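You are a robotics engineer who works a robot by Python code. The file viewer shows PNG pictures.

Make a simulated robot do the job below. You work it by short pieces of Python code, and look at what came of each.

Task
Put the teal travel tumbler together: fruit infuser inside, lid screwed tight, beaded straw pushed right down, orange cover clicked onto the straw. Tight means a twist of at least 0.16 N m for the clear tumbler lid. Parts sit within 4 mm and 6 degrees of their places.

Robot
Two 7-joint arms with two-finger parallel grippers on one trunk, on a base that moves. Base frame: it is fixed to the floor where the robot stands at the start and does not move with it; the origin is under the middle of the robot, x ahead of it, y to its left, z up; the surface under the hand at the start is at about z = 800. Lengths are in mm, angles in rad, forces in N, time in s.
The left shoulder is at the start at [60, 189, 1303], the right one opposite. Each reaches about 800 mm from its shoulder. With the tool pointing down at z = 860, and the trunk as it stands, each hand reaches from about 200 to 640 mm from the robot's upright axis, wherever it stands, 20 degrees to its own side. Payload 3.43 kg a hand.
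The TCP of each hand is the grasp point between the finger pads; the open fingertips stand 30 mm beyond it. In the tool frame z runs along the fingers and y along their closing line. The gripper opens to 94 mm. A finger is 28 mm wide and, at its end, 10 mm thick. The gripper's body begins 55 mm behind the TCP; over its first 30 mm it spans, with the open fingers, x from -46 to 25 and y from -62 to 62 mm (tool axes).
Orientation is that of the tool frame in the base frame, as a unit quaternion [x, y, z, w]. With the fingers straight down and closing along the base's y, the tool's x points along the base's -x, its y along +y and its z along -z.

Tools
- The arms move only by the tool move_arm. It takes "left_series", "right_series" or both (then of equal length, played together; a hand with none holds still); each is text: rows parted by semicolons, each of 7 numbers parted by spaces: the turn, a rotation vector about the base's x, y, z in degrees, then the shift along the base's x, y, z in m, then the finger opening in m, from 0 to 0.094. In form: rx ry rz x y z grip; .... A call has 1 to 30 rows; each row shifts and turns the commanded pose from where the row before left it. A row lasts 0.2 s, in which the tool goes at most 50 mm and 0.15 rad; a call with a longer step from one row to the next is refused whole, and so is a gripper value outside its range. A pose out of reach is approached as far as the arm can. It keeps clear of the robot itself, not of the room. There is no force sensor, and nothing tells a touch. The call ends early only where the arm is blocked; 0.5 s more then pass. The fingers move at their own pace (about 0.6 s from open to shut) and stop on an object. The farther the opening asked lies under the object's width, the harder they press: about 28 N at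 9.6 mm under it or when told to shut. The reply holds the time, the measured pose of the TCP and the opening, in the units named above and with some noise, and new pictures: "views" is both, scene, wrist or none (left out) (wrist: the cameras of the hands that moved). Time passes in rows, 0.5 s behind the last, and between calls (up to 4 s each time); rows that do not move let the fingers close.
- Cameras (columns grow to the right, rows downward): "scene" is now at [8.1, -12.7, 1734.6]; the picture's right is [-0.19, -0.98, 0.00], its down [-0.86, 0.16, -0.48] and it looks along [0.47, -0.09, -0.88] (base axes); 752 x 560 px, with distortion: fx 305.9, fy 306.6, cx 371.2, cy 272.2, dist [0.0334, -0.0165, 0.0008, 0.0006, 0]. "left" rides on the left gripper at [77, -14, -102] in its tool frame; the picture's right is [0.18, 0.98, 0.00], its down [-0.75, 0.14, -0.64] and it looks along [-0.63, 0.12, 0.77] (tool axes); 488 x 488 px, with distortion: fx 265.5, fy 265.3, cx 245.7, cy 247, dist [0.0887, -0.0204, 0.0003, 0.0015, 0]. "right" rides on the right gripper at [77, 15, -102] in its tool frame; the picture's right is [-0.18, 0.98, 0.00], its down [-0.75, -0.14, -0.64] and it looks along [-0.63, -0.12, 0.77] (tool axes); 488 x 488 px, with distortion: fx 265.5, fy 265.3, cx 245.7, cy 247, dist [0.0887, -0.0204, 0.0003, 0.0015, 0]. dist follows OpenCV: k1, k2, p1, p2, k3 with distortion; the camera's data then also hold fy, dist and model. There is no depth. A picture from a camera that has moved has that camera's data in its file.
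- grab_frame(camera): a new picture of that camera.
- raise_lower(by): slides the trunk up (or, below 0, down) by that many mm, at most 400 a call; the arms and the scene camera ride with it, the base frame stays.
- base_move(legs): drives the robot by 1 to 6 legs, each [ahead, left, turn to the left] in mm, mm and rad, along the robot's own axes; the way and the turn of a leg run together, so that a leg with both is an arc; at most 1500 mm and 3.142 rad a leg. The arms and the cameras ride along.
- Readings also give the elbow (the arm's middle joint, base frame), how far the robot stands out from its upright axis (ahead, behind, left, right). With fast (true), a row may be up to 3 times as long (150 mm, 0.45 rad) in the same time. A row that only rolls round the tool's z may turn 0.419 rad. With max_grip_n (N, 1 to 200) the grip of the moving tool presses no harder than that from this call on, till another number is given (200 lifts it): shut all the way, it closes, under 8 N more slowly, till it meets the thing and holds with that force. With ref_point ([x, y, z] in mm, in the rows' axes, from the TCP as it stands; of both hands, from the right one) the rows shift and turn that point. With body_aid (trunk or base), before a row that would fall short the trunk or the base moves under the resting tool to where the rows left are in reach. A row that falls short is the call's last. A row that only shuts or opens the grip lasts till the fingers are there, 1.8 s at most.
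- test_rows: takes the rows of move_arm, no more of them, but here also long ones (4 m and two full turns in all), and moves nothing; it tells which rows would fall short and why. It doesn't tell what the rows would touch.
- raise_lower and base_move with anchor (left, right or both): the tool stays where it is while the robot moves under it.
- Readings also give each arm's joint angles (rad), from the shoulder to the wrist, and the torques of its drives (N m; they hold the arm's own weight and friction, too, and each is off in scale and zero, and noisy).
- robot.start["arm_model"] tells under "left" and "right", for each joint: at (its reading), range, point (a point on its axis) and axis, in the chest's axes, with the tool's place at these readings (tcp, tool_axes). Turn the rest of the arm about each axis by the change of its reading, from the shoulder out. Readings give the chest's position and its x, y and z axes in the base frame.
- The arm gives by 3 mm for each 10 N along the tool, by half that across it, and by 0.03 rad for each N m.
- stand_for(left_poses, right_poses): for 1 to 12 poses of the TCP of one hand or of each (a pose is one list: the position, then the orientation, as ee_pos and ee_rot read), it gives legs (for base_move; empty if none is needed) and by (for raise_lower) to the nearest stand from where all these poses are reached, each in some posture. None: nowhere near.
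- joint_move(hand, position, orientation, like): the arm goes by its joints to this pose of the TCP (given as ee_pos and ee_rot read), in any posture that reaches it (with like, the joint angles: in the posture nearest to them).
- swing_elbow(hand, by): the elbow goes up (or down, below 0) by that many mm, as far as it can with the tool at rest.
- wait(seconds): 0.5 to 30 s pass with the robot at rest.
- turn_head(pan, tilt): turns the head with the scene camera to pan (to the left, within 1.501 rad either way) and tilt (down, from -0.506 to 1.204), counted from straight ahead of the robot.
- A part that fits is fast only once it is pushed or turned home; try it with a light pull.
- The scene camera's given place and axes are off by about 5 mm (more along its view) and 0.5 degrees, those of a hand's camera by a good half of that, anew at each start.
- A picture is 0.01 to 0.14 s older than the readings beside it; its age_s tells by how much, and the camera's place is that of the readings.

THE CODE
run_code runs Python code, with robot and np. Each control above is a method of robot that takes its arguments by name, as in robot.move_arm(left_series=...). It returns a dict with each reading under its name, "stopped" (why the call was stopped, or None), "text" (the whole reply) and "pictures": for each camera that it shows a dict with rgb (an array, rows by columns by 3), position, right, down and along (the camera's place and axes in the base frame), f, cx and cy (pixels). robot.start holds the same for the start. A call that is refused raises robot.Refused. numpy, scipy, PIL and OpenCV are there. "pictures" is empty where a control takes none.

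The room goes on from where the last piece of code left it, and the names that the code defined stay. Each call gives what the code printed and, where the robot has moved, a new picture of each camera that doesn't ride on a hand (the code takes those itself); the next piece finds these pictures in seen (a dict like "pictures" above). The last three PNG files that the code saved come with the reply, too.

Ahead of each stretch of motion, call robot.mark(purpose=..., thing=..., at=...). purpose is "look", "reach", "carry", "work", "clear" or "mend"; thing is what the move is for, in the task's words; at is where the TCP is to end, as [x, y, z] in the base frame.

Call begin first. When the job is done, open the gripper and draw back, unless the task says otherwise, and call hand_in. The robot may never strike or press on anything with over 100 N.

Request:
begin()

```text
The code runs in /workdir/runs/start0.
t: 0.0
left_ee_pos: [419.6, 160.3, 1157.6]
left_ee_rot: [0.0, 1.0, 0.0, -0.001]
left_finger_gap: 93.7
left_joint angles: [-0.079, 0.401, 0.159, 1.97, 0.0, 0.611, 0.079]
left_joint torques: [0.21, -11.96, -7.23, -3.49, 0.02, 0.01, 0.05]
left_elbow: [234.2, 177.3, 1566.8]
right_ee_pos: [342.8, -231.1, 1169.5]
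right_ee_rot: [0.0, 1.0, 0.001, 0.0]
right_finger_gap: 93.9
right_joint angles: [0.15, 0.086, 0.367, 2.142, 0.002, 0.546, -0.152]
right_joint torques: [0.36, -7.42, -6.91, -4.21, -0.01, 0.02, -0.01]
right_elbow: [171.8, -205.4, 1589.7]
trunk travel left (down, up): [-875.0, 115.0]
robot x, y, heading: [3.1, 0.1, 0.002]
stands out: [466.0, 230.0, 259.0, 293.0]
chest position: [2.3, 0.4, 1303.8]
chest axes: [[1.0, 0.0, -0.0013], [0.0, 1.0, 0.0002], [0.0013, -0.0002, 1.0]]
head pan, tilt: [-0.187, 1.068]
at 0 s; pictures: scene
```

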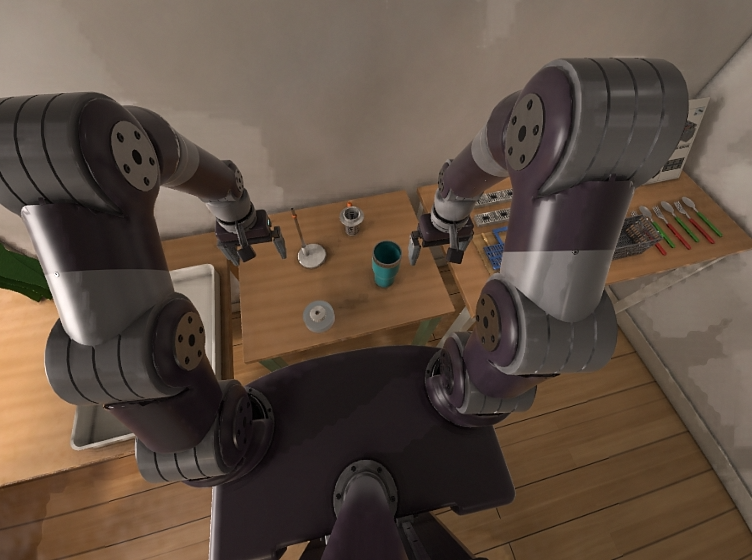

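```python
import cv2, json
from PIL import Image
print(robot.start.keys())
print(robot.start['arm_model'])
def save(name, rgb, crop=None, s=1):
    im = rgb
    if crop: im = im[crop[1]:crop[3], crop[0]:crop[2]]
    if s!=1: im = cv2.resize(im,None,fx=s,fy=s,interpolation=cv2.INTER_CUBIC)
    Image.fromarray(im).save(name)
P0 = {}
for c in ['scene','left','right']:
    r = robot.grab_frame(camera=c)
    P0[c]=r['pictures'][c]
    print({k:v for k,v in P0[c].items() if k!='rgb'})
save('s.png',P0['scene']['rgb'],(260,170,440,350),5)
save('l.png',P0['left']['rgb'],None,2)
save('r.png',P0['right']['rgb'],None,2)
```

```text
dict_keys(['stopped', 'text', 't', 'left_ee_pos', 'left_ee_rot', 'left_finger_gap', 'left_joint angles', 'left_joint torques', 'left_elbow', 'right_ee_pos', 'right_ee_rot', 'right_finger_gap', 'right_joint angles', 'right_joint torques', 'right_elbow', 'trunk travel left (down, up)', 'robot x, y, heading', 'stands out', 'chest position', 'chest axes', 'head pan, tilt', 'pictures', 'arm_model'])
{'left': {'at': [-0.07819, 0.40108, 0.15865, 1.971, -0.00017, 0.61052, 0.07819], 'range': [[-2.25147, 2.25147], [-0.31416, 2.70526], [-0.45379, 1.65806], [0.03491, 2.56563], [-2.86234, 2.86234], [-2.00713, 0.95993], [-3.00197, 3.00197]], 'point': [[58.4, 189.1, -99.6], [58.3, 189.1, 0.4], [119.9, 184.3, 146.7], [233.1, 175.4, 262.9], [311.0, 169.3, 212.0], [416.3, 161.0, 61.5], [416.4, 161.0, -8.5]], 'axis': [[-0.0013, 0.0002, 1.0], [0.0781, 0.9969, -0.0001], [0.0781, 0.9969, -0.0001], [0.0781, 0.9969, -0.0001], [-0.5728, 0.045, 0.8185], [0.0782, 0.9969, 0.0], [-0.0015, 0.0001, 1.0]], 'slides': [False, False, False, False, False, False, False], 'tcp': [416.6, 161.0, -143.5], 'tool_axes': [[-1.0, 0.0001, -0.0015], [0.0001, 1.0, -0.0001], [0.0015, -0.0001, -1.0]]},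 'right': {'at': [0.14992, 0.08604, 0.36652, 2.14239, 0.00157, 0.54611, -0.15184], 'range': [[-2.25147, 2.25147], [-0.31416, 2.70526], [-0.45379, 1.65806], [0.03491, 2.56563], [-2.86234, 2.86234], [-2.00713, 0.95993], [-3.00197, 3.00197]], 'point': [[58.4, -188.6, -99.5], [58.3, -188.6, 0.5], [71.6, -190.6, 158.7], [170.9, -205.6, 286.4], [244.8, -216.7, 230.6], [339.5, -231.0, 73.6], [339.6, -231.0, 3.6]], 'axis': [[0.0013, -0.0002, -1.0], [0.1493, 0.9888, 0.0], [0.1493, 0.9888, 0.0], [0.1493, 0.9888, 0.0], [0.5151, -0.0778, -0.8536], [0.1506, 0.9886, 0.0008], [0.0019, 0.0006, -1.0]], 'slides': [False, False, False, False, False, False, False], 'tcp': [339.9, -230.9, -131.4], 'tool_axes': [[-1.0, -0.0006, -0.0019], [-0.0006, 1.0, 0.0006], [0.0019, 0.0006, -1.0]]}}
{'position': array([   8.1,  -12.7, 1734.6]), 'right': array([-0.1851, -0.9827,  0.    ]), 'down': array([-0.8615,  0.1622, -0.4812]), 'along': array([ 0.4729, -0.0891, -0.8766]), 'f': 305.9, 'cx': 371.2, 'cy': 272.2, 'fy': 306.6, 'dist': array([ 0.0334, -0.0165,  0.0008,  0.0006,  0.    ]), 'model': 'radial', 'age_s': 0.034}
{'position': array([ 342.8,  147.7, 1259.2]), 'right': array([-1.836e-01,  9.830e-01, -3.000e-04]), 'down': array([0.7543, 0.1411, 0.6412]), 'along': array([ 0.6303,  0.1175, -0.7674]), 'f': 265.5, 'cx': 245.7, 'cy': 247.0, 'fy': 265.3, 'dist': array([ 0.0887, -0.0204,  0.0003,  0.0015,  0.    ]), 'model': 'radial', 'age_s': 0.022}
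{'position': array([ 266. , -215.7, 1271.2]), 'right': array([0.1837, 0.983 , 0.001 ]), 'down': array([ 0.7542, -0.1416,  0.6411]), 'along': array([ 0.6303, -0.117 , -0.7675]), 'f': 265.5, 'cx': 245.7, 'cy': 247.0, 'fy': 265.3, 'dist': array([ 0.0887, -0.0204,  0.0003,  0.0015,  0.    ]), 'model': 'radial', 'age_s': 0.043}
at 0 s; pictures: s.png, l.png, r.png
```

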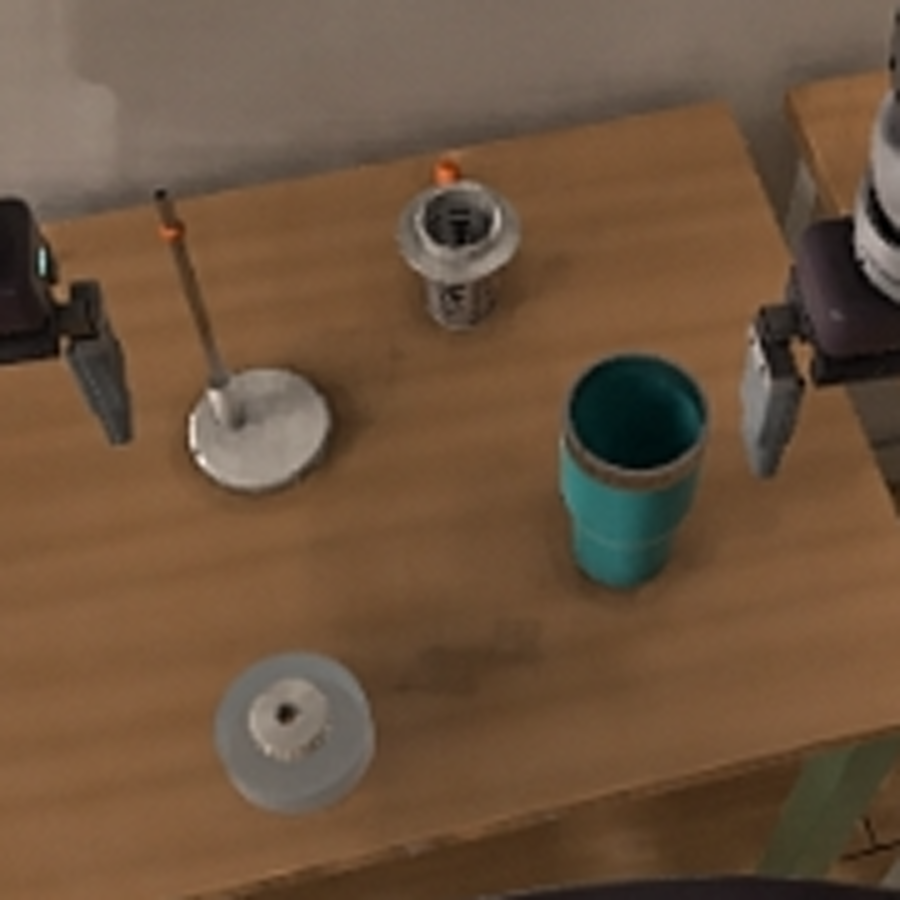

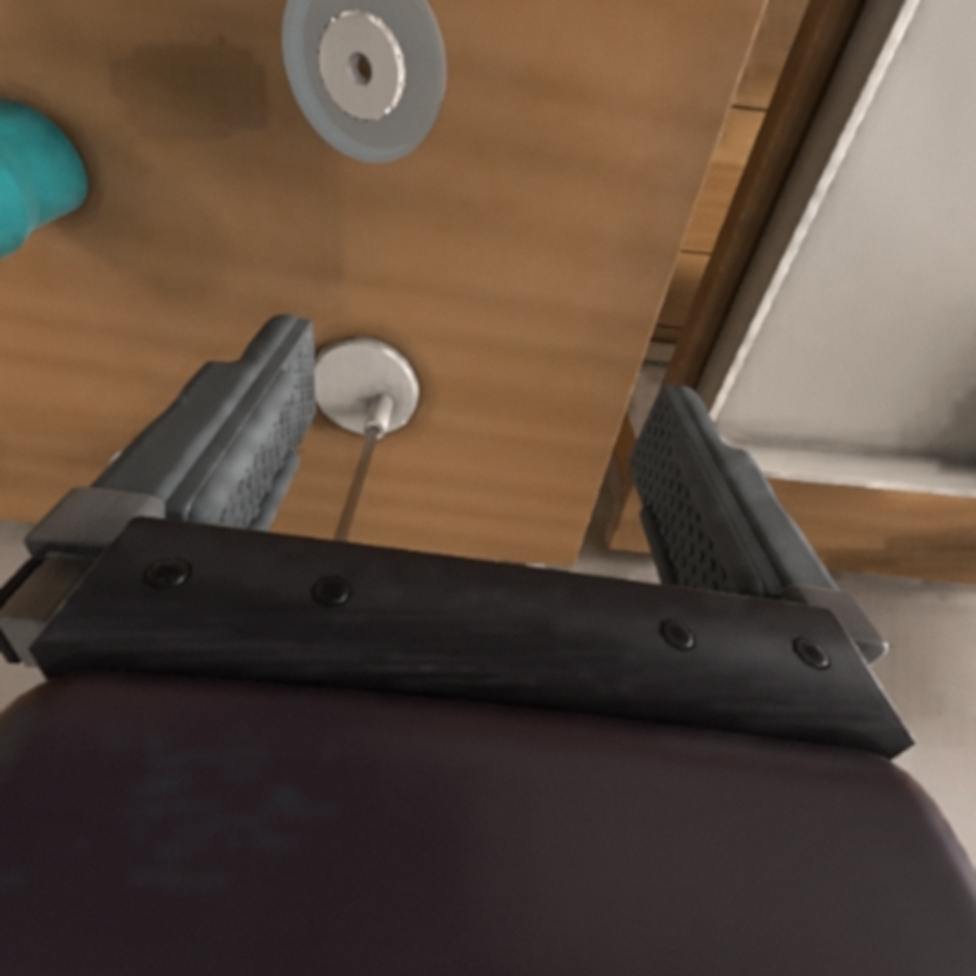

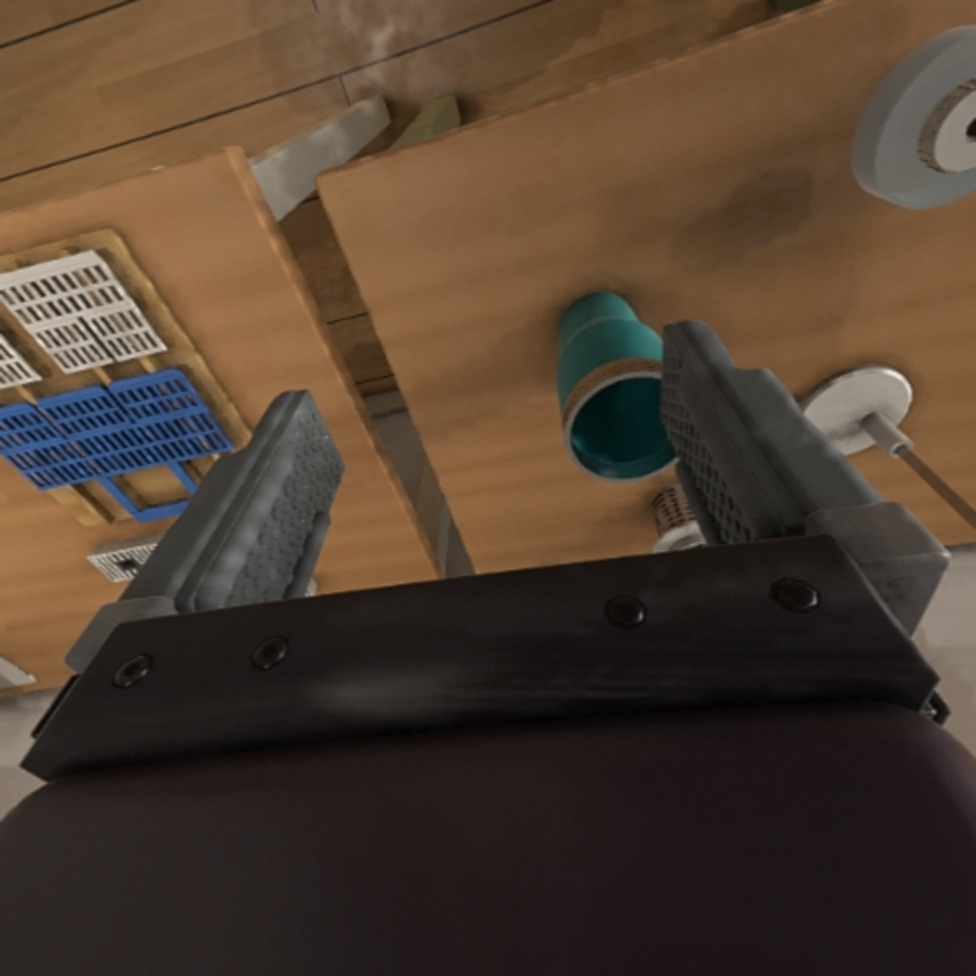

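```python
from scipy.spatial.transform import Rotation as Rot
from scipy.optimize import least_squares
def Kof(p): return np.array([[p['f'],0,p['cx']],[0,p['fy'],p['cy']],[0,0,1.]])
def Rof(p):
    R=np.array([p['right'],p['down'],p['along']],float)
    U,S,Vt=np.linalg.svd(R); return U@Vt
def ray(p,u,v):
    n=cv2.undistortPoints(np.array([[[u,v]]],float),Kof(p),np.array(p['dist'],float))[0,0]
    d=Rof(p).T@np.array([n[0],n[1],1.]); return np.array(p['position'],float), d/np.linalg.norm(d)
def onz(p,u,v,z):
    o,d=ray(p,u,v); return o+d*(z-o[2])/d[2]
def proj(p,X):
    X=np.atleast_2d(np.array(X,float)); Xc=(X-p['position'])@Rof(p).T
    uv,_=cv2.projectPoints(Xc,np.zeros(3),np.zeros(3),Kof(p),np.array(p['dist'],float)); return uv[:,0]
def tri(obs):
    A=np.zeros((3,3));b=np.zeros(3);rs=[]
    for p,u,v in obs:
        o,d=ray(p,u,v);M=np.eye(3)-np.outer(d,d);A+=M;b+=M@o;rs.append((o,M))
    X=np.linalg.solve(A,b); return X,[round(float(np.linalg.norm(M@(X-o))),1) for o,M in rs]
def avg(cam,n=8):
    ps=[robot.grab_frame(camera=cam)['pictures'][cam] for i in range(n)]
    p=dict(ps[-1]); p['rgb']=np.mean([q['rgb'].astype(float) for q in ps],0).round().astype(np.uint8)
    for k in ['position','right','down','along']: p[k]=np.mean([q[k] for q in ps],0)
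    return p
def view(name,p,crop,s,curves=(),gain=1.0,grid=True):
    x0,y0,x1,y1=crop
    im=p['rgb'][y0:y1,x0:x1]
    im=cv2.resize(im,None,fx=s,fy=s,interpolation=cv2.INTER_CUBIC)
    im=np.ascontiguousarray(np.clip(im.astype(float)*gain,0,255).astype(np.uint8))
    if grid:
        st=10 if (x1-x0)<200 else 50
        for x in range((x0//st+1)*st,x1,st):
            X=int((x-x0+.5)*s); cv2.line(im,(X,0),(X,8),(255,255,0),1); cv2.putText(im,str(x),(X-12,20),0,0.35,(255,255,0),1)
        for y in range((y0//st+1)*st,y1,st):
            Y=int((y-y0+.5)*s); cv2.line(im,(0,Y),(8,Y),(255,255,0),1); cv2.putText(im,str(y),(10,Y+4),0,0.35,(255,255,0),1)
    for c in curves:
        uv=proj(p,c)
        for u,v in uv: cv2.circle(im,(int(round((u-x0+.5)*s-.5)),int(round((v-y0+.5)*s-.5))),1,(255,0,255),-1)
    if name: Image.fromarray(im).save(name)
    return im
def circ(c,r,n=48):
    a=np.linspace(0,2*np.pi,n,endpoint=False); return np.array(c,float)+np.c_[r*np.cos(a),r*np.sin(a),0*a]
A0={c:avg(c) for c in ['scene','left','right']}
view('a.png',A0['scene'],(325,190,415,295),9,gain=1.3)
view('b.png',A0['scene'],(280,195,350,340),7,gain=1.3)
view('c.png',A0['right'],(260,130,488,290),5,gain=1.3)
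print(robot.grab_frame(camera='scene')['text'])
```

```text
taken
at 0 s; pictures: a.png, b.png, c.png
```

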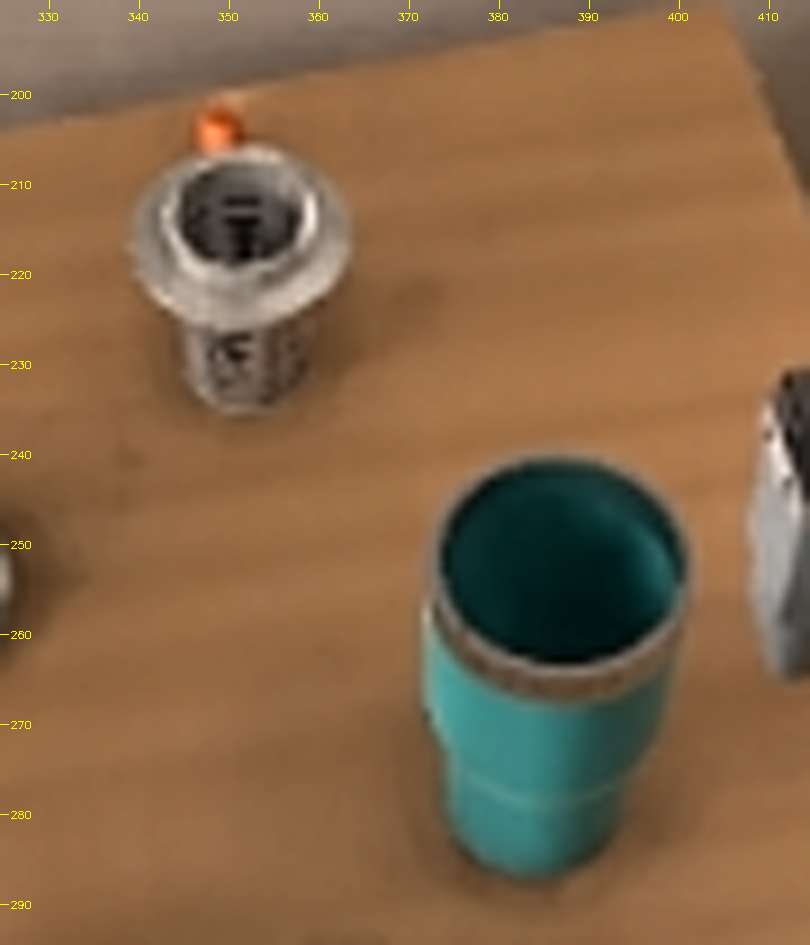

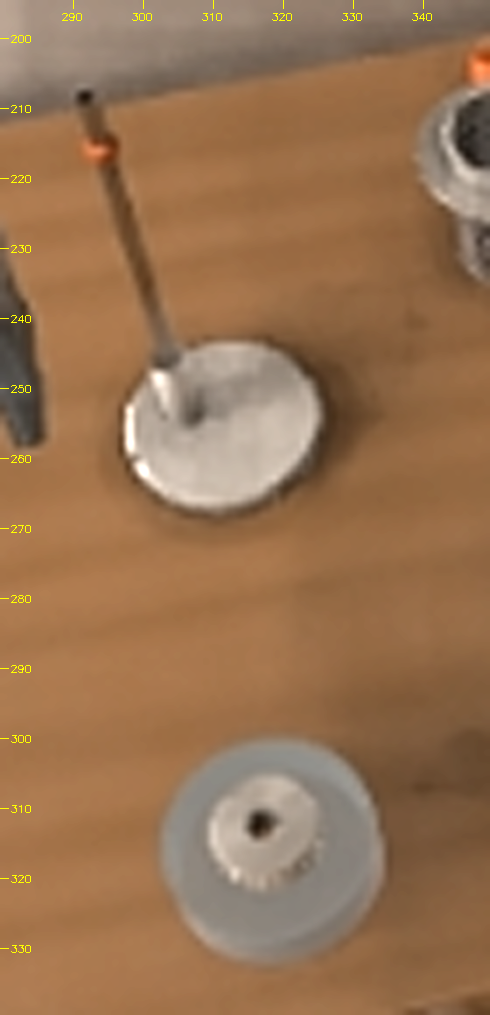

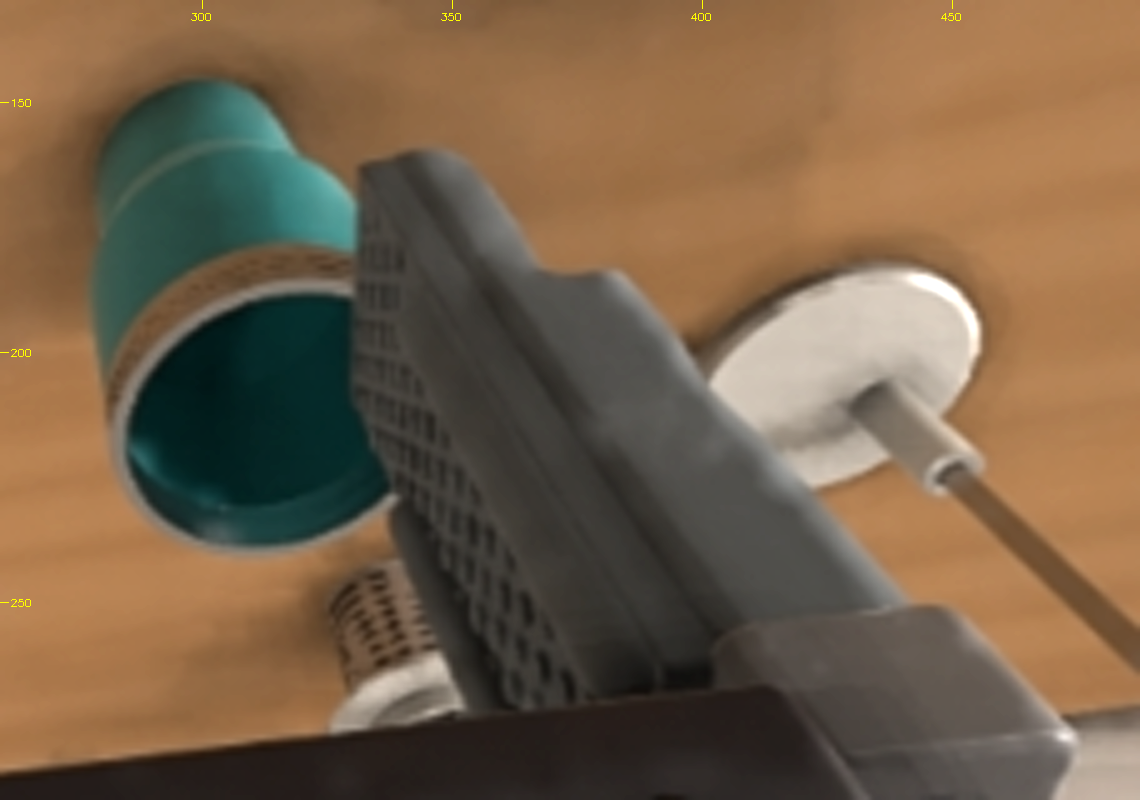

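```python
S,L,Rr=A0['scene'],A0['left'],A0['right']
view('a.png',L,(130,0,235,90),9,gain=1.2)
view('b.png',L,(145,160,225,275),8,gain=1.2)
view('c.png',Rr,(415,5,488,115),8,gain=1.2)
print('lid hole',tri([(S,316.7,312.2),(L,180,33.5)]))
print('stand tube top',tri([(S,303.3,245.8),(L,186.5,215.5),(Rr,450.5,224)]))
print('stand tube base',tri([(S,306.5,253),(L,191.5,202),(Rr,435,211)]))
print('stand disc',tri([(S,311.3,255),(L,182.5,192.5),(Rr,428,204)]))
print('cup rim',tri([(S,386.5,252),(Rr,313,212)]))
print('cover',onz(S,348.8,204,815))
print('infuser bottom',onz(S,352,230,800))
for uv in [(245,362),(455,312),(404,191),(240,220)]: print(onz(S,*uv,800))
```

```text
lid hole (array([369.26138796,  82.43858337, 878.18762359]), [3.2, 3.2])
stand tube top (array([619.27708692,  98.27483999, 861.44686709]), [9.2, 6.3, 3.4])
stand tube base (array([621.88997258,  98.08502485, 811.59238977]), [7.7, 5.3, 2.8])
stand disc (array([604.21368742,  81.21261942, 814.19346831]), [10.0, 5.9, 4.5])
cup rim (array([ 504.91731292, -155.08056956,  923.43921077]), [2.4, 2.4])
cover [817.95048171 -76.29999169 815.        ]
infuser bottom [703.55301302 -70.06335332 800.        ]
[282.48585408 318.92889356 800.        ]
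[ 317.69119727 -347.53452987  800.        ]
[ 857.08936609 -308.31293076  800.        ]
[828.44011599 343.14455632 800.        ]
at 0 s; pictures: a.png, b.png, c.png
```

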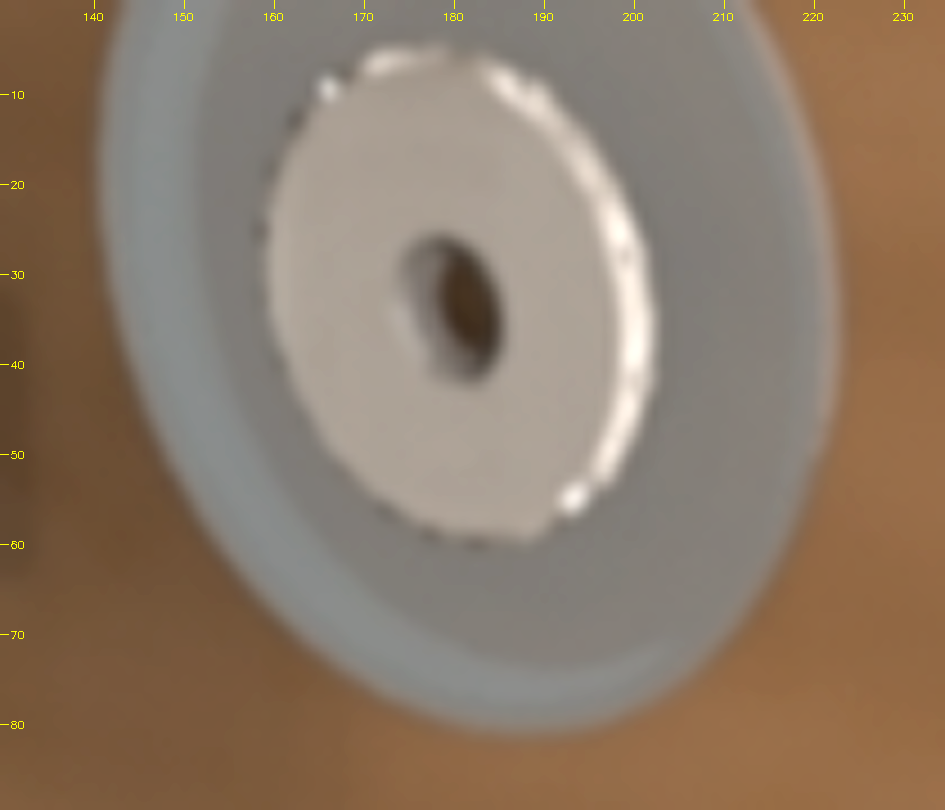

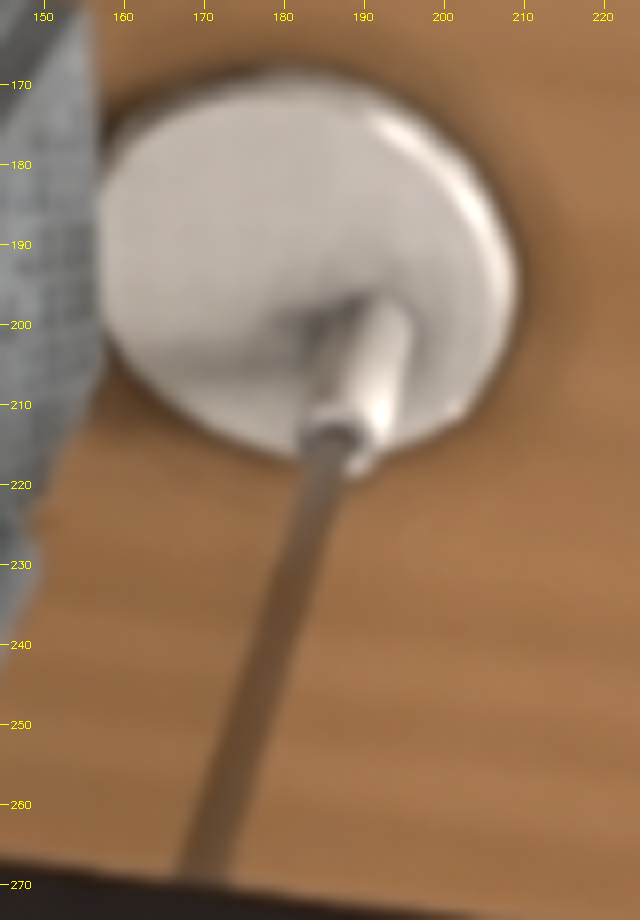

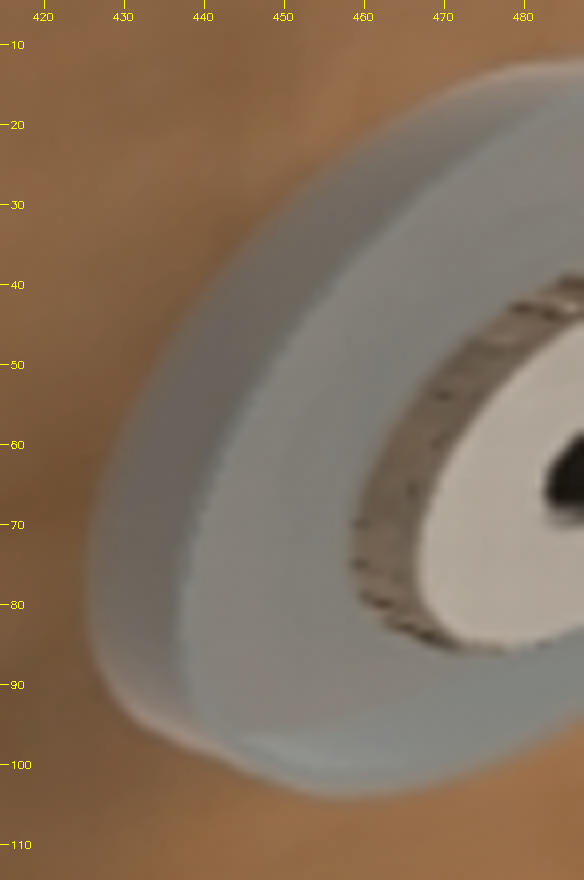

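```python
def fitcirc(obs,x0,fixz=None,fixr=None):
    # obs: list of (pic, [(u,v)..]); horizontal circle
    rays=[ray(p,u,v) for p,pts in obs for u,v in pts]
    O=np.array([r[0] for r in rays]);D=np.array([r[1] for r in rays])
    def f(x):
        z=x[2] if fixz is None else fixz; r=x[3] if fixr is None else fixr
        P=O+D*((z-O[:,2])/D[:,2])[:,None]
        return np.r_[np.hypot(P[:,0]-x[0],P[:,1]-x[1])-r,1e-4*(x[2]-z),1e-4*(x[3]-r)]
    s=least_squares(f,x0); return np.round(s.x,1),round(float(np.sqrt(np.mean(s.fun**2))),2)
def px(crop,s,pts): return [(crop[0]+(x+.5)/s-.5,crop[1]+(y+.5)/s-.5) for x,y in pts]
kL=px((130,0),9,[(267,260),(290,140),(350,72),(430,45),(520,72),(600,160),(655,320),(635,430),(580,510),(490,545),(400,510),(310,420)])
kR=px((415,5),8,[(580,320),(520,360),(460,430),(425,510),(420,570),(440,620),(500,648),(580,627)])
kS=px((280,195),7,[(209,830),(225,790),(265,773),(305,785),(320,820),(300,860),(260,872),(222,860)])
print('knob',fitcirc([(L,kL),(Rr,kR)],[370,80,840,24]))
lL=px((130,0),9,[(200,20),(195,170),(225,350),(300,500),(400,610),(540,672),(680,640),(800,510),(843,320),(820,160),(745,10)])
lR=px((415,5),8,[(560,95),(450,170),(340,280),(240,420),(190,540),(180,640),(220,740),(350,798),(480,770),(580,725)])
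print('lid top',fitcirc([(L,lL),(Rr,lR)],[370,80,830,44]))
cR=px((260,130),5,[(112,440),(130,385),(180,325),(250,286),(310,277),(350,283),(395,497),(330,540),(250,555),(170,530),(125,485)])
cS=px((325,190),9,[(427,570),(445,510),(490,468),(555,450),(620,465),(670,505),(692,570),(675,625),(625,663),(560,677),(490,660),(445,620)])
print('rim',fitcirc([(Rr,cR),(S,cS)],[505,-155,930,42]))
print(tri([(L,179.3,33.5),(Rr,488,63)]))
print('tube top',tri([(L,186.5,215.5),(Rr,450.5,224)]))
print('tube base',tri([(L,190,201),(Rr,434.5,210)]))
```

```text
knob (array([373.6,  75.6, 848.1,  24.2]), 0.44)
lid top (array([374.4,  78.8, 822.5,  45.6]), 3.52)
rim (array([ 498.6, -154.5,  937.5,   46.6]), 1.2)
(array([373.66414396,  73.73530577, 847.55421423]), [0.1, 0.1])
tube top (array([615.91160539,  92.5968273 , 863.29667175]), [0.1, 0.1])
tube base (array([615.72944696,  90.94584065, 814.97330762]), [0.3, 0.3])
at 0 s; pictures: none, as the robot has not moved
```

```python
pts=np.array([[373.6,74.5,848],[615.9,92.6,863.3],[615.7,91.5,815]])
uvs=np.array([[316.7,312.2],[303.3,245.6],[306.6,253]])
print(proj(S,pts)-uvs)
def corr(p,x):
    q=dict(p);R=Rof(p)@Rot.from_rotvec(x[:3]).as_matrix().T
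    q['right'],q['down'],q['along']=R; q['position']=p['position']+x[3:]; return q
def f(x): return np.r_[(proj(corr(S,x),pts)-uvs).ravel()/0.4,x[:3]/0.009,x[3:]/5]
s=least_squares(f,np.zeros(6),x_scale=[.01]*3+[5]*3);print(s.x,s.fun)
S2=corr(S,s.x); scorr=s.x
print('rim',fitcirc([(Rr,cR),(S2,cS)],[505,-155,930,42]))
print('rimR',fitcirc([(Rr,cR)],[505,-155,930,42],fixz=950))
cs=[circ([373.6,75,848],24),circ([373.6,75,830],46),circ([373.6,75,810],46)]
a=view(None,L,(130,0,235,90),6,cs,1.2);b=view(None,Rr,(415,5,488,115),6,cs,1.2)
im=np.zeros((660,a.shape[1]+b.shape[1],3),np.uint8);im[:a.shape[0],:a.shape[1]]=a;im[:,a.shape[1]:]=b;save('a.png',im)
view('b.png',S2,(295,290,345,340),12,cs,1.2)
```

```text
[[4.646735   1.04222684]
 [4.40973966 0.90564905]
 [3.91482609 1.09038633]]
[-9.40219912e-03  3.49137797e-03 -1.91247339e-03 -1.78786318e+00
 -3.95183198e+00 -1.18215745e-01] [ 0.39036284  0.23711499  0.45456553 -0.37912835 -0.68350591  0.17694069
 -1.04468879  0.38793089 -0.21249704 -0.35757264 -0.7903664  -0.02364315]
rim (array([ 474.1, -160. ,  971.2,   43.3]), 0.84)
rimR (array([ 489.7, -156.6,  950. ,   46. ]), 0.47)
at 0 s; pictures: a.png, b.png
```

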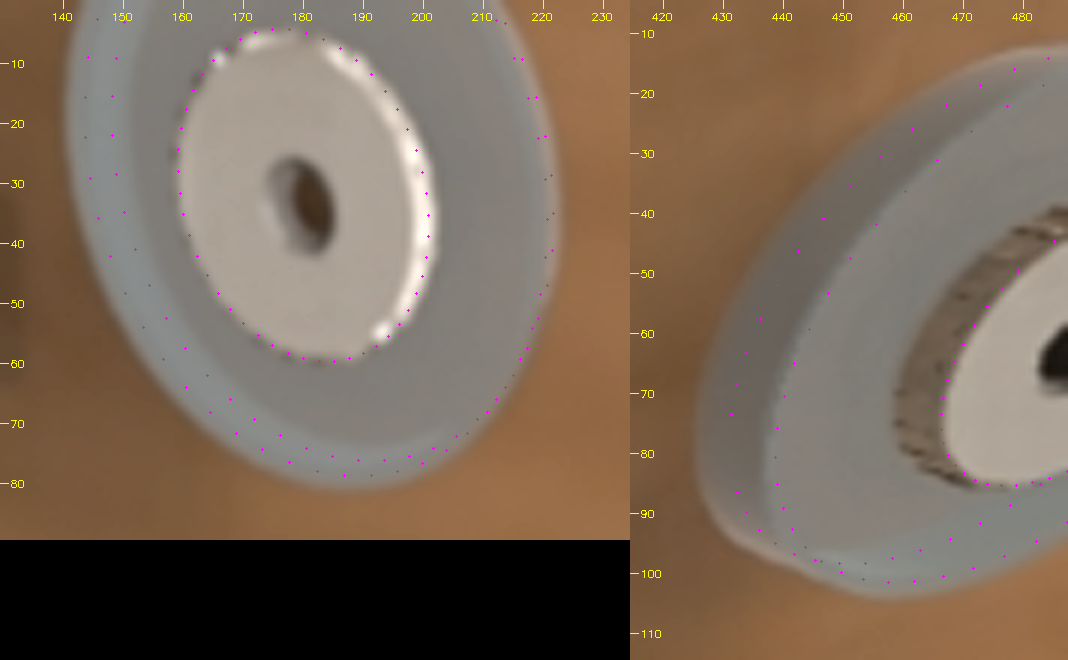

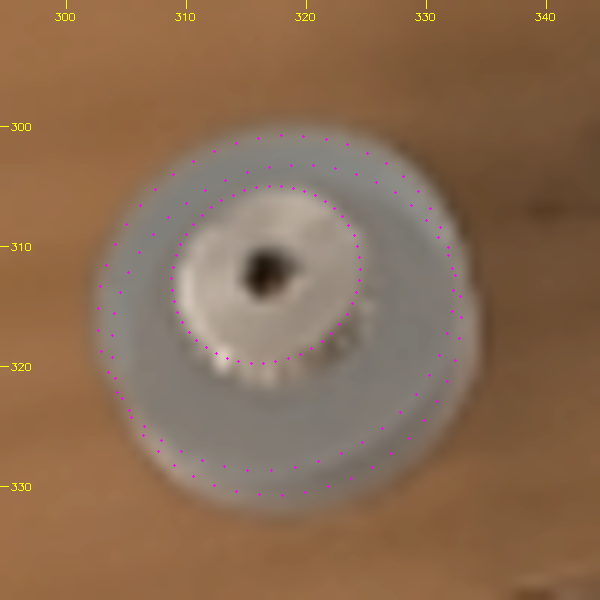

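```python
view('a.png',L,(0,40,60,140),8,gain=1.2)
bS=px((325,190),9,[(450,835),(475,862),(530,878),(580,866),(610,838)])
bR=px((260,130),5,[(105,145),(135,103),(170,84),(205,78),(240,86),(268,108)])
print('base',fitcirc([(Rr,bR),(S2,bS)],[480,-155,800,35],fixz=800))
print('baseR',fitcirc([(Rr,bR)],[480,-155,800,35],fixz=800))
print('baseS',fitcirc([(S2,bS)],[480,-155,800,35],fixz=800))
for z in [940,950,960,970,980]: print(z,fitcirc([(Rr,cR)],[505,-155,930,42],fixz=z),fitcirc([(S2,cS)],[505,-155,930,42],fixz=z))
fS=px((325,190),9,[(131,245),(145,200),(175,170),(310,170),(340,200),(352,240),(335,285),(295,316),(240,327),(185,315),(148,285)])
tS=px((325,190),9,[(161,215),(178,170),(235,146),(295,165),(318,215),(300,257),(240,280),(183,262)])
iS=px((325,190),9,[(186,365),(200,400),(245,417),(290,400),(307,365)])
print('inf base',fitcirc([(S2,iS)],[700,-80,800,25],fixz=800))
for z in [870,880,890,900,910]: print(z,fitcirc([(S2,fS)],[700,-80,900,42],fixz=z),fitcirc([(S2,tS)],[700,-80,900,42],fixz=z))
print(onz(S2,348.8,204,815))
```

```text
base (array([ 477.8, -158.6,  800. ,   34.7]), 1.04)
baseR (array([ 477. , -159.1,  800. ,   33.1]), 0.11)
baseS (array([ 476.7, -158.4,  800. ,   35.1]), 0.13)
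940 (array([ 496.7, -154.8,  940. ,   47.4]), 0.48) (array([ 492.2, -165.8,  940. ,   45.3]), 0.43)
950 (array([ 489.7, -156.6,  950. ,   46. ]), 0.47) (array([ 486.1, -163.9,  950. ,   44.8]), 0.42)
960 (array([ 482.8, -158.4,  960. ,   44.6]), 0.45) (array([ 480. , -162.1,  960. ,   44.2]), 0.42)
970 (array([ 475.8, -160.3,  970. ,   43.1]), 0.44) (array([ 473.9, -160.2,  970. ,   43.6]), 0.41)
980 (array([ 468.9, -162.1,  980. ,   41.7]), 0.42) (array([ 467.8, -158.3,  980. ,   43.1]), 0.41)
inf base (array([695.5, -83.5, 800. ,  25.2]), 0.11)
870 (array([706.3, -86.7, 870. ,  43.7]), 0.28) (array([719.3, -87.7, 870. ,  32.8]), 0.87)
880 (array([698.2, -85.8, 880. ,  43.2]), 0.28) (array([711. , -86.8, 880. ,  32.5]), 0.86)
890 (array([690.1, -85. , 890. ,  42.7]), 0.27) (array([702.8, -86. , 890. ,  32.1]), 0.85)
900 (array([682. , -84.2, 900. ,  42.2]), 0.27) (array([694.5, -85.2, 900. ,  31.7]), 0.84)
910 (array([673.9, -83.4, 910. ,  41.7]), 0.27) (array([686.3, -84.4, 910. ,  31.3]), 0.83)
[810.80965024 -90.2703556  815.        ]
at 0 s; pictures: a.png
```

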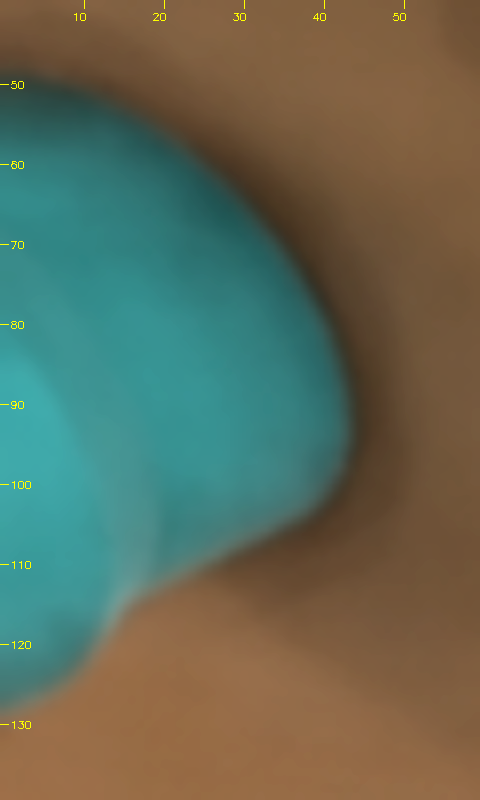

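```python
for uv in [(0,0),(100,0),(200,0),(300,0),(385,2),(410,0),(225,50),(200,72),(190,50)]:
    print(uv,np.round(onz(Rr,*uv,0)),np.round(onz(Rr,*uv,250)))
for uv in [(420,325),(418,343),(437,320),(272,364),(330,365)]:
    print(uv,np.round(onz(S2,*uv,0)),np.round(onz(S2,*uv,250)),np.round(onz(S2,*uv,700)))
view('a.png',Rr,(100,0,488,120),3,gain=1.5)
view('b.png',S,(220,290,490,410),4,gain=1.8)
qd=[0,1,0,0]
print(robot.stand_for(right_poses=[[811,-90,835]+qd]))
print(robot.stand_for(right_poses=[[695,-85,915]+qd,[695,-85,1100]+qd,[477,-160,1100]+qd]))
# straw top
for z in [1000,1020,1040,1060]: print(z,onz(S2,291.6,208.5,z),onz(S2,293.8,215.7,z))
```

```text
(0, 0) [   97. -1022.     0.] [ 130. -863.  250.]
(100, 0) [ 149. -695.    0.] [ 172. -601.  250.]
(200, 0) [ 205. -362.    0.] [ 217. -333.  250.]
(300, 0) [268. -28.   0.] [268. -65. 250.]
(385, 2) [332. 253.   0.] [319. 160. 250.]
(410, 0) [344. 333.  -0.] [329. 225. 250.]
(225, 50) [ 346. -309.    0.] [ 331. -291.  250.]
(200, 72) [ 394. -422.    0.] [ 369. -381.  250.]
(190, 50) [ 323. -439.    0.] [ 312. -395.  250.]
(420, 325) [ 534. -428.    0.] [ 458. -369.  250.] [ 321. -262.  700.]
(418, 343) [ 433. -388.    0.] [ 371. -335.  250.] [ 261. -238.  700.]
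(437, 320) [ 546. -536.    0.] [ 468. -461.  250.] [ 328. -326.  700.]
(272, 364) [469. 434.   0.] [403. 369. 250.] [283. 252. 700.]
(330, 365) [404. 122.   0.] [347. 102. 250.] [244.  66. 700.]
{'stopped': None, 'text': 'legs: [[300.0, 0.0, 0.0], [0.0, 0.0, 0.262]]\nby: -100.0', 'legs': [[300.0, 0.0, 0.0], [0.0, 0.0, 0.262]], 'by': -100.0, 'pictures': {}}
{'stopped': None, 'text': 'legs: [[225.0, 0.0, 0.0]]\nby: -100.0', 'legs': [[225.0, 0.0, 0.0]], 'by': -100.0, 'pictures': {}}
1000 [ 662.19763689   99.74679134 1000.        ] [ 633.03502634   95.09810468 1000.        ]
1020 [ 644.33782024   96.57724716 1020.        ] [ 615.96930999   92.05514462 1020.        ]
1040 [ 626.47800359   93.40770298 1040.        ] [ 598.90359365   89.01218456 1040.        ]
1060 [ 608.61818693   90.23815879 1060.        ] [ 581.8378773   85.9692245 1060.       ]
at 0 s; pictures: scene, a.png, b.png
```

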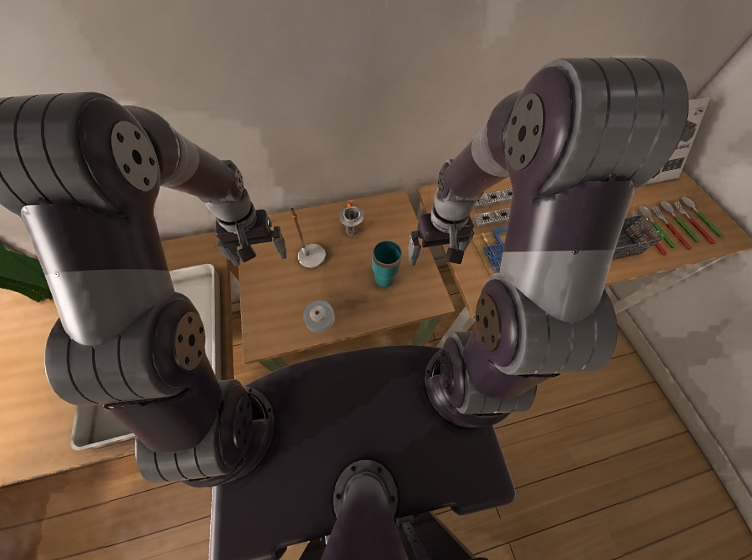

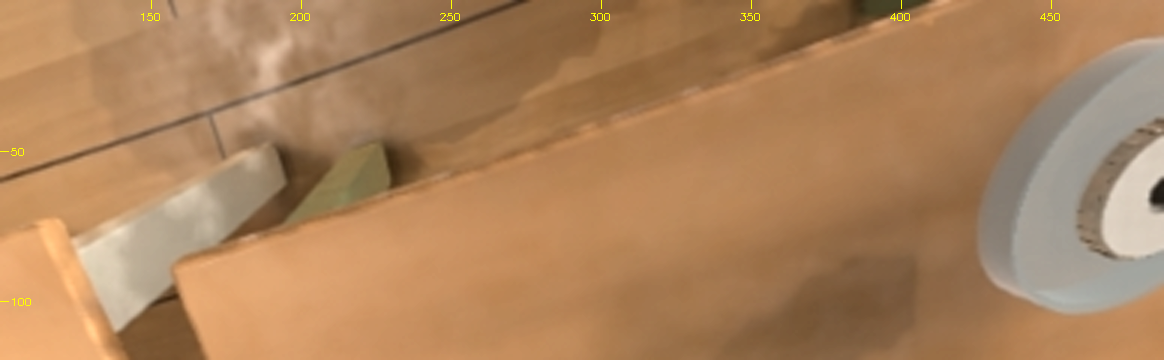

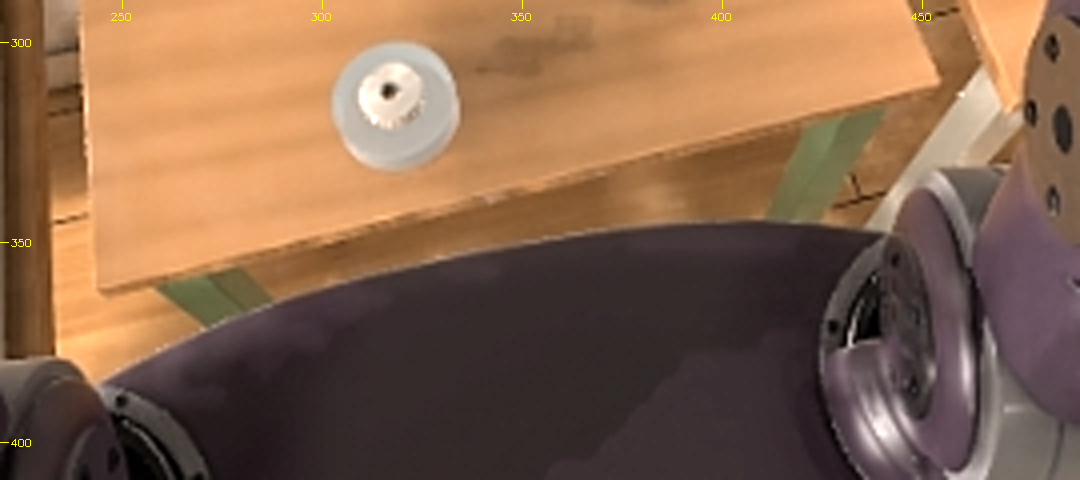

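```python
AM=robot.start['arm_model']
def fk(h,q,allp=False):
    m=AM[h];T=np.eye(4);pts=[]
    for i in range(7):
        a=np.array(m['axis'][i],float);a/=np.linalg.norm(a);p=np.array(m['point'][i],float)
        pts.append(T[:3,:3]@p+T[:3,3])
        R=Rot.from_rotvec(a*(q[i]-m['at'][i])).as_matrix();Ti=np.eye(4);Ti[:3,:3]=R;Ti[:3,3]=p-R@p;T=T@Ti
    P=T[:3,:3]@np.array(m['tcp'])+T[:3,3];R=T[:3,:3]@np.array(m['tool_axes']).T
    return (P,R,pts) if allp else (P,R)
def ik(h,P,R,chest,q0=None,head=0):
    m=AM[h];rg=np.array(m['range']);q0=np.array(m['at'] if q0 is None else q0)
    Rz=Rot.from_euler('z',head).as_matrix()
    Pl=Rz.T@(np.array(P,float)-chest);Rl=Rz.T@R
    def f(q):
        p,r=fk(h,q);return np.r_[p-Pl,300*Rot.from_matrix(r@Rl.T).as_rotvec(),0.3*(q-q0)]
    s=least_squares(f,np.clip(q0,rg[:,0]+.04,rg[:,1]-.04),bounds=(rg[:,0]+.03,rg[:,1]-.03))
    return np.round(s.x,2),round(float(np.linalg.norm(s.fun[:6])),1)
RD=np.diag([-1.,1,-1])
def Rdown(yaw=0,tilt=0):
    # yaw deg about z; tilt deg: fingers lean forward (away from the camera side)
    return Rot.from_euler('z',yaw,degrees=True).as_matrix()@Rot.from_euler('y',-tilt,degrees=True).as_matrix()@RD
print(Rdown(0,30))
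for bx in [150,180,210]:
  for cz in [1200,1303,1400]:
    ch=np.array([bx,0,cz])
    print(bx,cz,'cover',ik('right',[811,-90,833],Rdown(10),ch)[1],'inf',ik('right',[695,-85,915],Rdown(10),ch)[1],ik('right',[695,-85,1050],Rdown(10),ch)[1],
      'lid',ik('left',[374,75,860],Rdown(-40),ch),'lidcup',ik('left',[477,-160,1030],Rdown(-40),ch)[1],'straw',ik('left',[616,92,1050],Rdown(-20),ch)[1],ik('left',[477,-160,1250],Rdown(-40),ch)[1],
      'covtop',ik('right',[477,-160,1100],Rdown(10),ch)[1])
print(robot.stand_for(right_poses=[[1000,-90,835]+qd]))
stR=px((260,130),5,[(104,230),(130,192),(180,160),(240,143),(285,150)])
stS=px((325,190),9,[(455,775),(490,797),(540,805),(590,795),(615,780)])
for z in [840,850,860,870]: print(z,fitcirc([(Rr,stR)],[477,-159,850,35],fixz=z),fitcirc([(S2,stS)],[477,-159,850,35],fixz=z))
```

```text
[[-0.8660254  0.         0.5      ]
 [ 0.         1.         0.       ]
 [-0.5        0.        -0.8660254]]
150 1200 cover 37.6 inf 0.0 0.0 lid (array([-0.6 ,  0.62,  0.73,  2.12, -0.  , -0.32, -0.09]), 0.0) lidcup 0.0 straw 0.0 72.9 covtop 0.0
150 1303 cover 61.5 inf 0.0 0.0 lid (array([-0.6 ,  1.01,  0.74,  1.83, -0.  , -0.44, -0.09]), 0.0) lidcup 0.0 straw 0.0 17.6 covtop 0.0
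150 1400 cover 101.8 inf 0.0 0.0 lid (array([-0.6 ,  1.41,  0.62,  1.55, -0.  , -0.43, -0.09]), 0.0) lidcup 0.0 straw 0.0 0.0 covtop 0.0
180 1200 cover 16.4 inf 0.0 0.0 lid (array([-0.7 ,  0.58,  0.8 ,  2.15, -0.  , -0.4 ,  0.  ]), 0.0) lidcup 0.0 straw 0.0 68.8 covtop 0.0
180 1303 cover 38.4 inf 0.0 0.0 lid (array([-0.7 ,  1.  ,  0.81,  1.84, -0.  , -0.51,  0.  ]), 0.0) lidcup 0.0 straw 0.0 11.7 covtop 0.0
180 1400 cover 79.7 inf 0.0 0.0 lid (array([-0.7 ,  1.41,  0.68,  1.56, -0.  , -0.51,  0.  ]), 0.0) lidcup 0.0 straw 0.0 0.0 covtop 0.0
210 1200 cover 0.0 inf 0.0 0.0 lid (array([-0.82,  0.56,  0.88,  2.17, -0.  , -0.46,  0.13]), 0.0) lidcup 0.0 straw 0.0 65.4 covtop 0.0
210 1303 cover 15.8 inf 0.0 0.0 lid (array([-0.82,  0.99,  0.88,  1.85, -0.  , -0.58,  0.13]), 0.0) lidcup 0.0 straw 0.0 6.6 covtop 0.0
210 1400 cover 57.9 inf 0.0 0.0 lid (array([-0.82,  1.41,  0.73,  1.57, -0.  , -0.57,  0.13]), 0.0) lidcup 0.0 straw 0.0 0.0 covtop 0.0
{'stopped': None, 'text': 'legs: None\nby: None', 'legs': None, 'by': None, 'pictures': {}}
840 (array([ 498.6, -154.6,  840. ,   46.2]), 0.27) (array([ 494.7, -162.6,  840. ,   43.4]), 0.13)
850 (array([ 493.2, -156. ,  850. ,   45.2]), 0.26) (array([ 489.2, -161. ,  850. ,   42.9]), 0.13)
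860 (array([ 487.8, -157.4,  860. ,   44.1]), 0.26) (array([ 483.8, -159.4,  860. ,   42.4]), 0.13)
870 (array([ 482.4, -158.8,  870. ,   43. ]), 0.25) (array([ 478.3, -157.7,  870. ,   42. ]), 0.13)
at 0 s; pictures: scene
```

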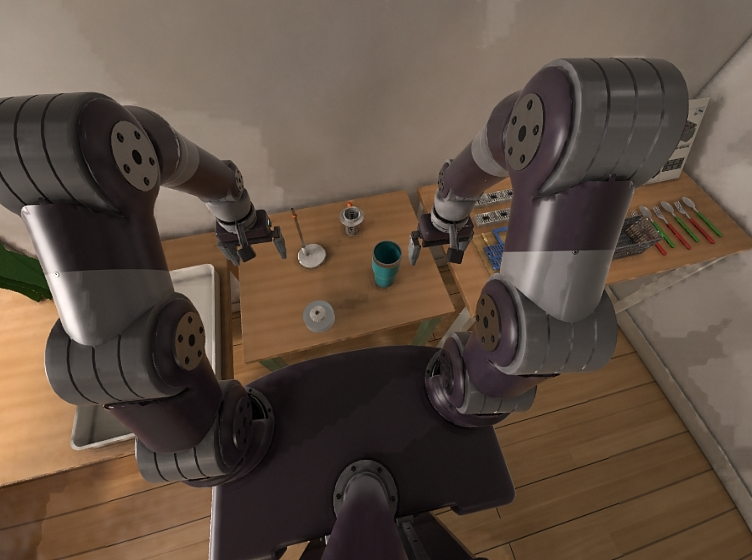

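```python
CUP=np.array([477,-159.3])
def tangent(p,u,v,c):
    o,d=ray(p,u,v);t=((c-o[:2])@d[:2])/(d[:2]@d[:2]);P=o+t*d;return round(P[2]),round(float(np.hypot(*(P[:2]-c))),1)
print([tangent(Rr,u,v,CUP) for u,v in px((260,130),5,[(97,170),(97,210),(98,240),(92,280),(92,320),(100,360),(108,410),(275,115),(296,152),(325,170),(350,197)])])
print([tangent(L,u,v,CUP) for u,v in px((0,40),8,[(310,505),(250,540),(180,570),(125,600),(90,650),(50,685),(5,708)])])
print([tangent(S2,u,v,CUP) for u,v in px((325,190),9,[(447,820),(445,770),(435,735),(425,700),(422,650),(426,600),(622,810),(635,765),(655,735),(670,690),(680,640)])])
def profile(p,pts,c):
    def f(x):
        P=np.array([onz(p,u,v,x[0]) for u,v in pts]);return np.hypot(*(P[:,:2]-c).T)-x[1]
    s=least_squares(f,[870,40]);return s.x.round(1),s.fun.round(1)
print(profile(Rr,stR,CUP),profile(S2,stS,CUP))
cs=[circ([*CUP,z],r) for z,r in [(800,33.5),(862,37),(890,45),(952,45),(967,43.5)]]
view('a.png',Rr,(270,135,345,250),8,cs,1.8)
view('b.png',Rr,(275,175,345,245),12,[],3)
```

```text
[(775, 31.5), (810, 34.7), (834, 36.5), (863, 41.2), (890, 43.6), (915, 43.4), (943, 43.9), (798, 34.0), (832, 34.5), (855, 39.6), (880, 42.0)]
[(790, 31.0), (811, 32.5), (832, 32.8), (848, 33.8), (863, 38.0), (876, 40.1), (887, 40.6)]
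[(776, 32.0), (817, 33.5), (845, 37.7), (871, 41.7), (907, 43.2), (940, 42.2), (799, 35.0), (837, 37.1), (862, 42.4), (896, 44.9), (931, 45.2)]
(array([880.3,  42.3]), array([ 0.4,  0.7, -0.4, -0. , -0.8])) (array([868.4,  40.5]), array([ 1.4,  0.8, -0.5, -0.8, -0.9]))
at 0 s; pictures: a.png, b.png
```

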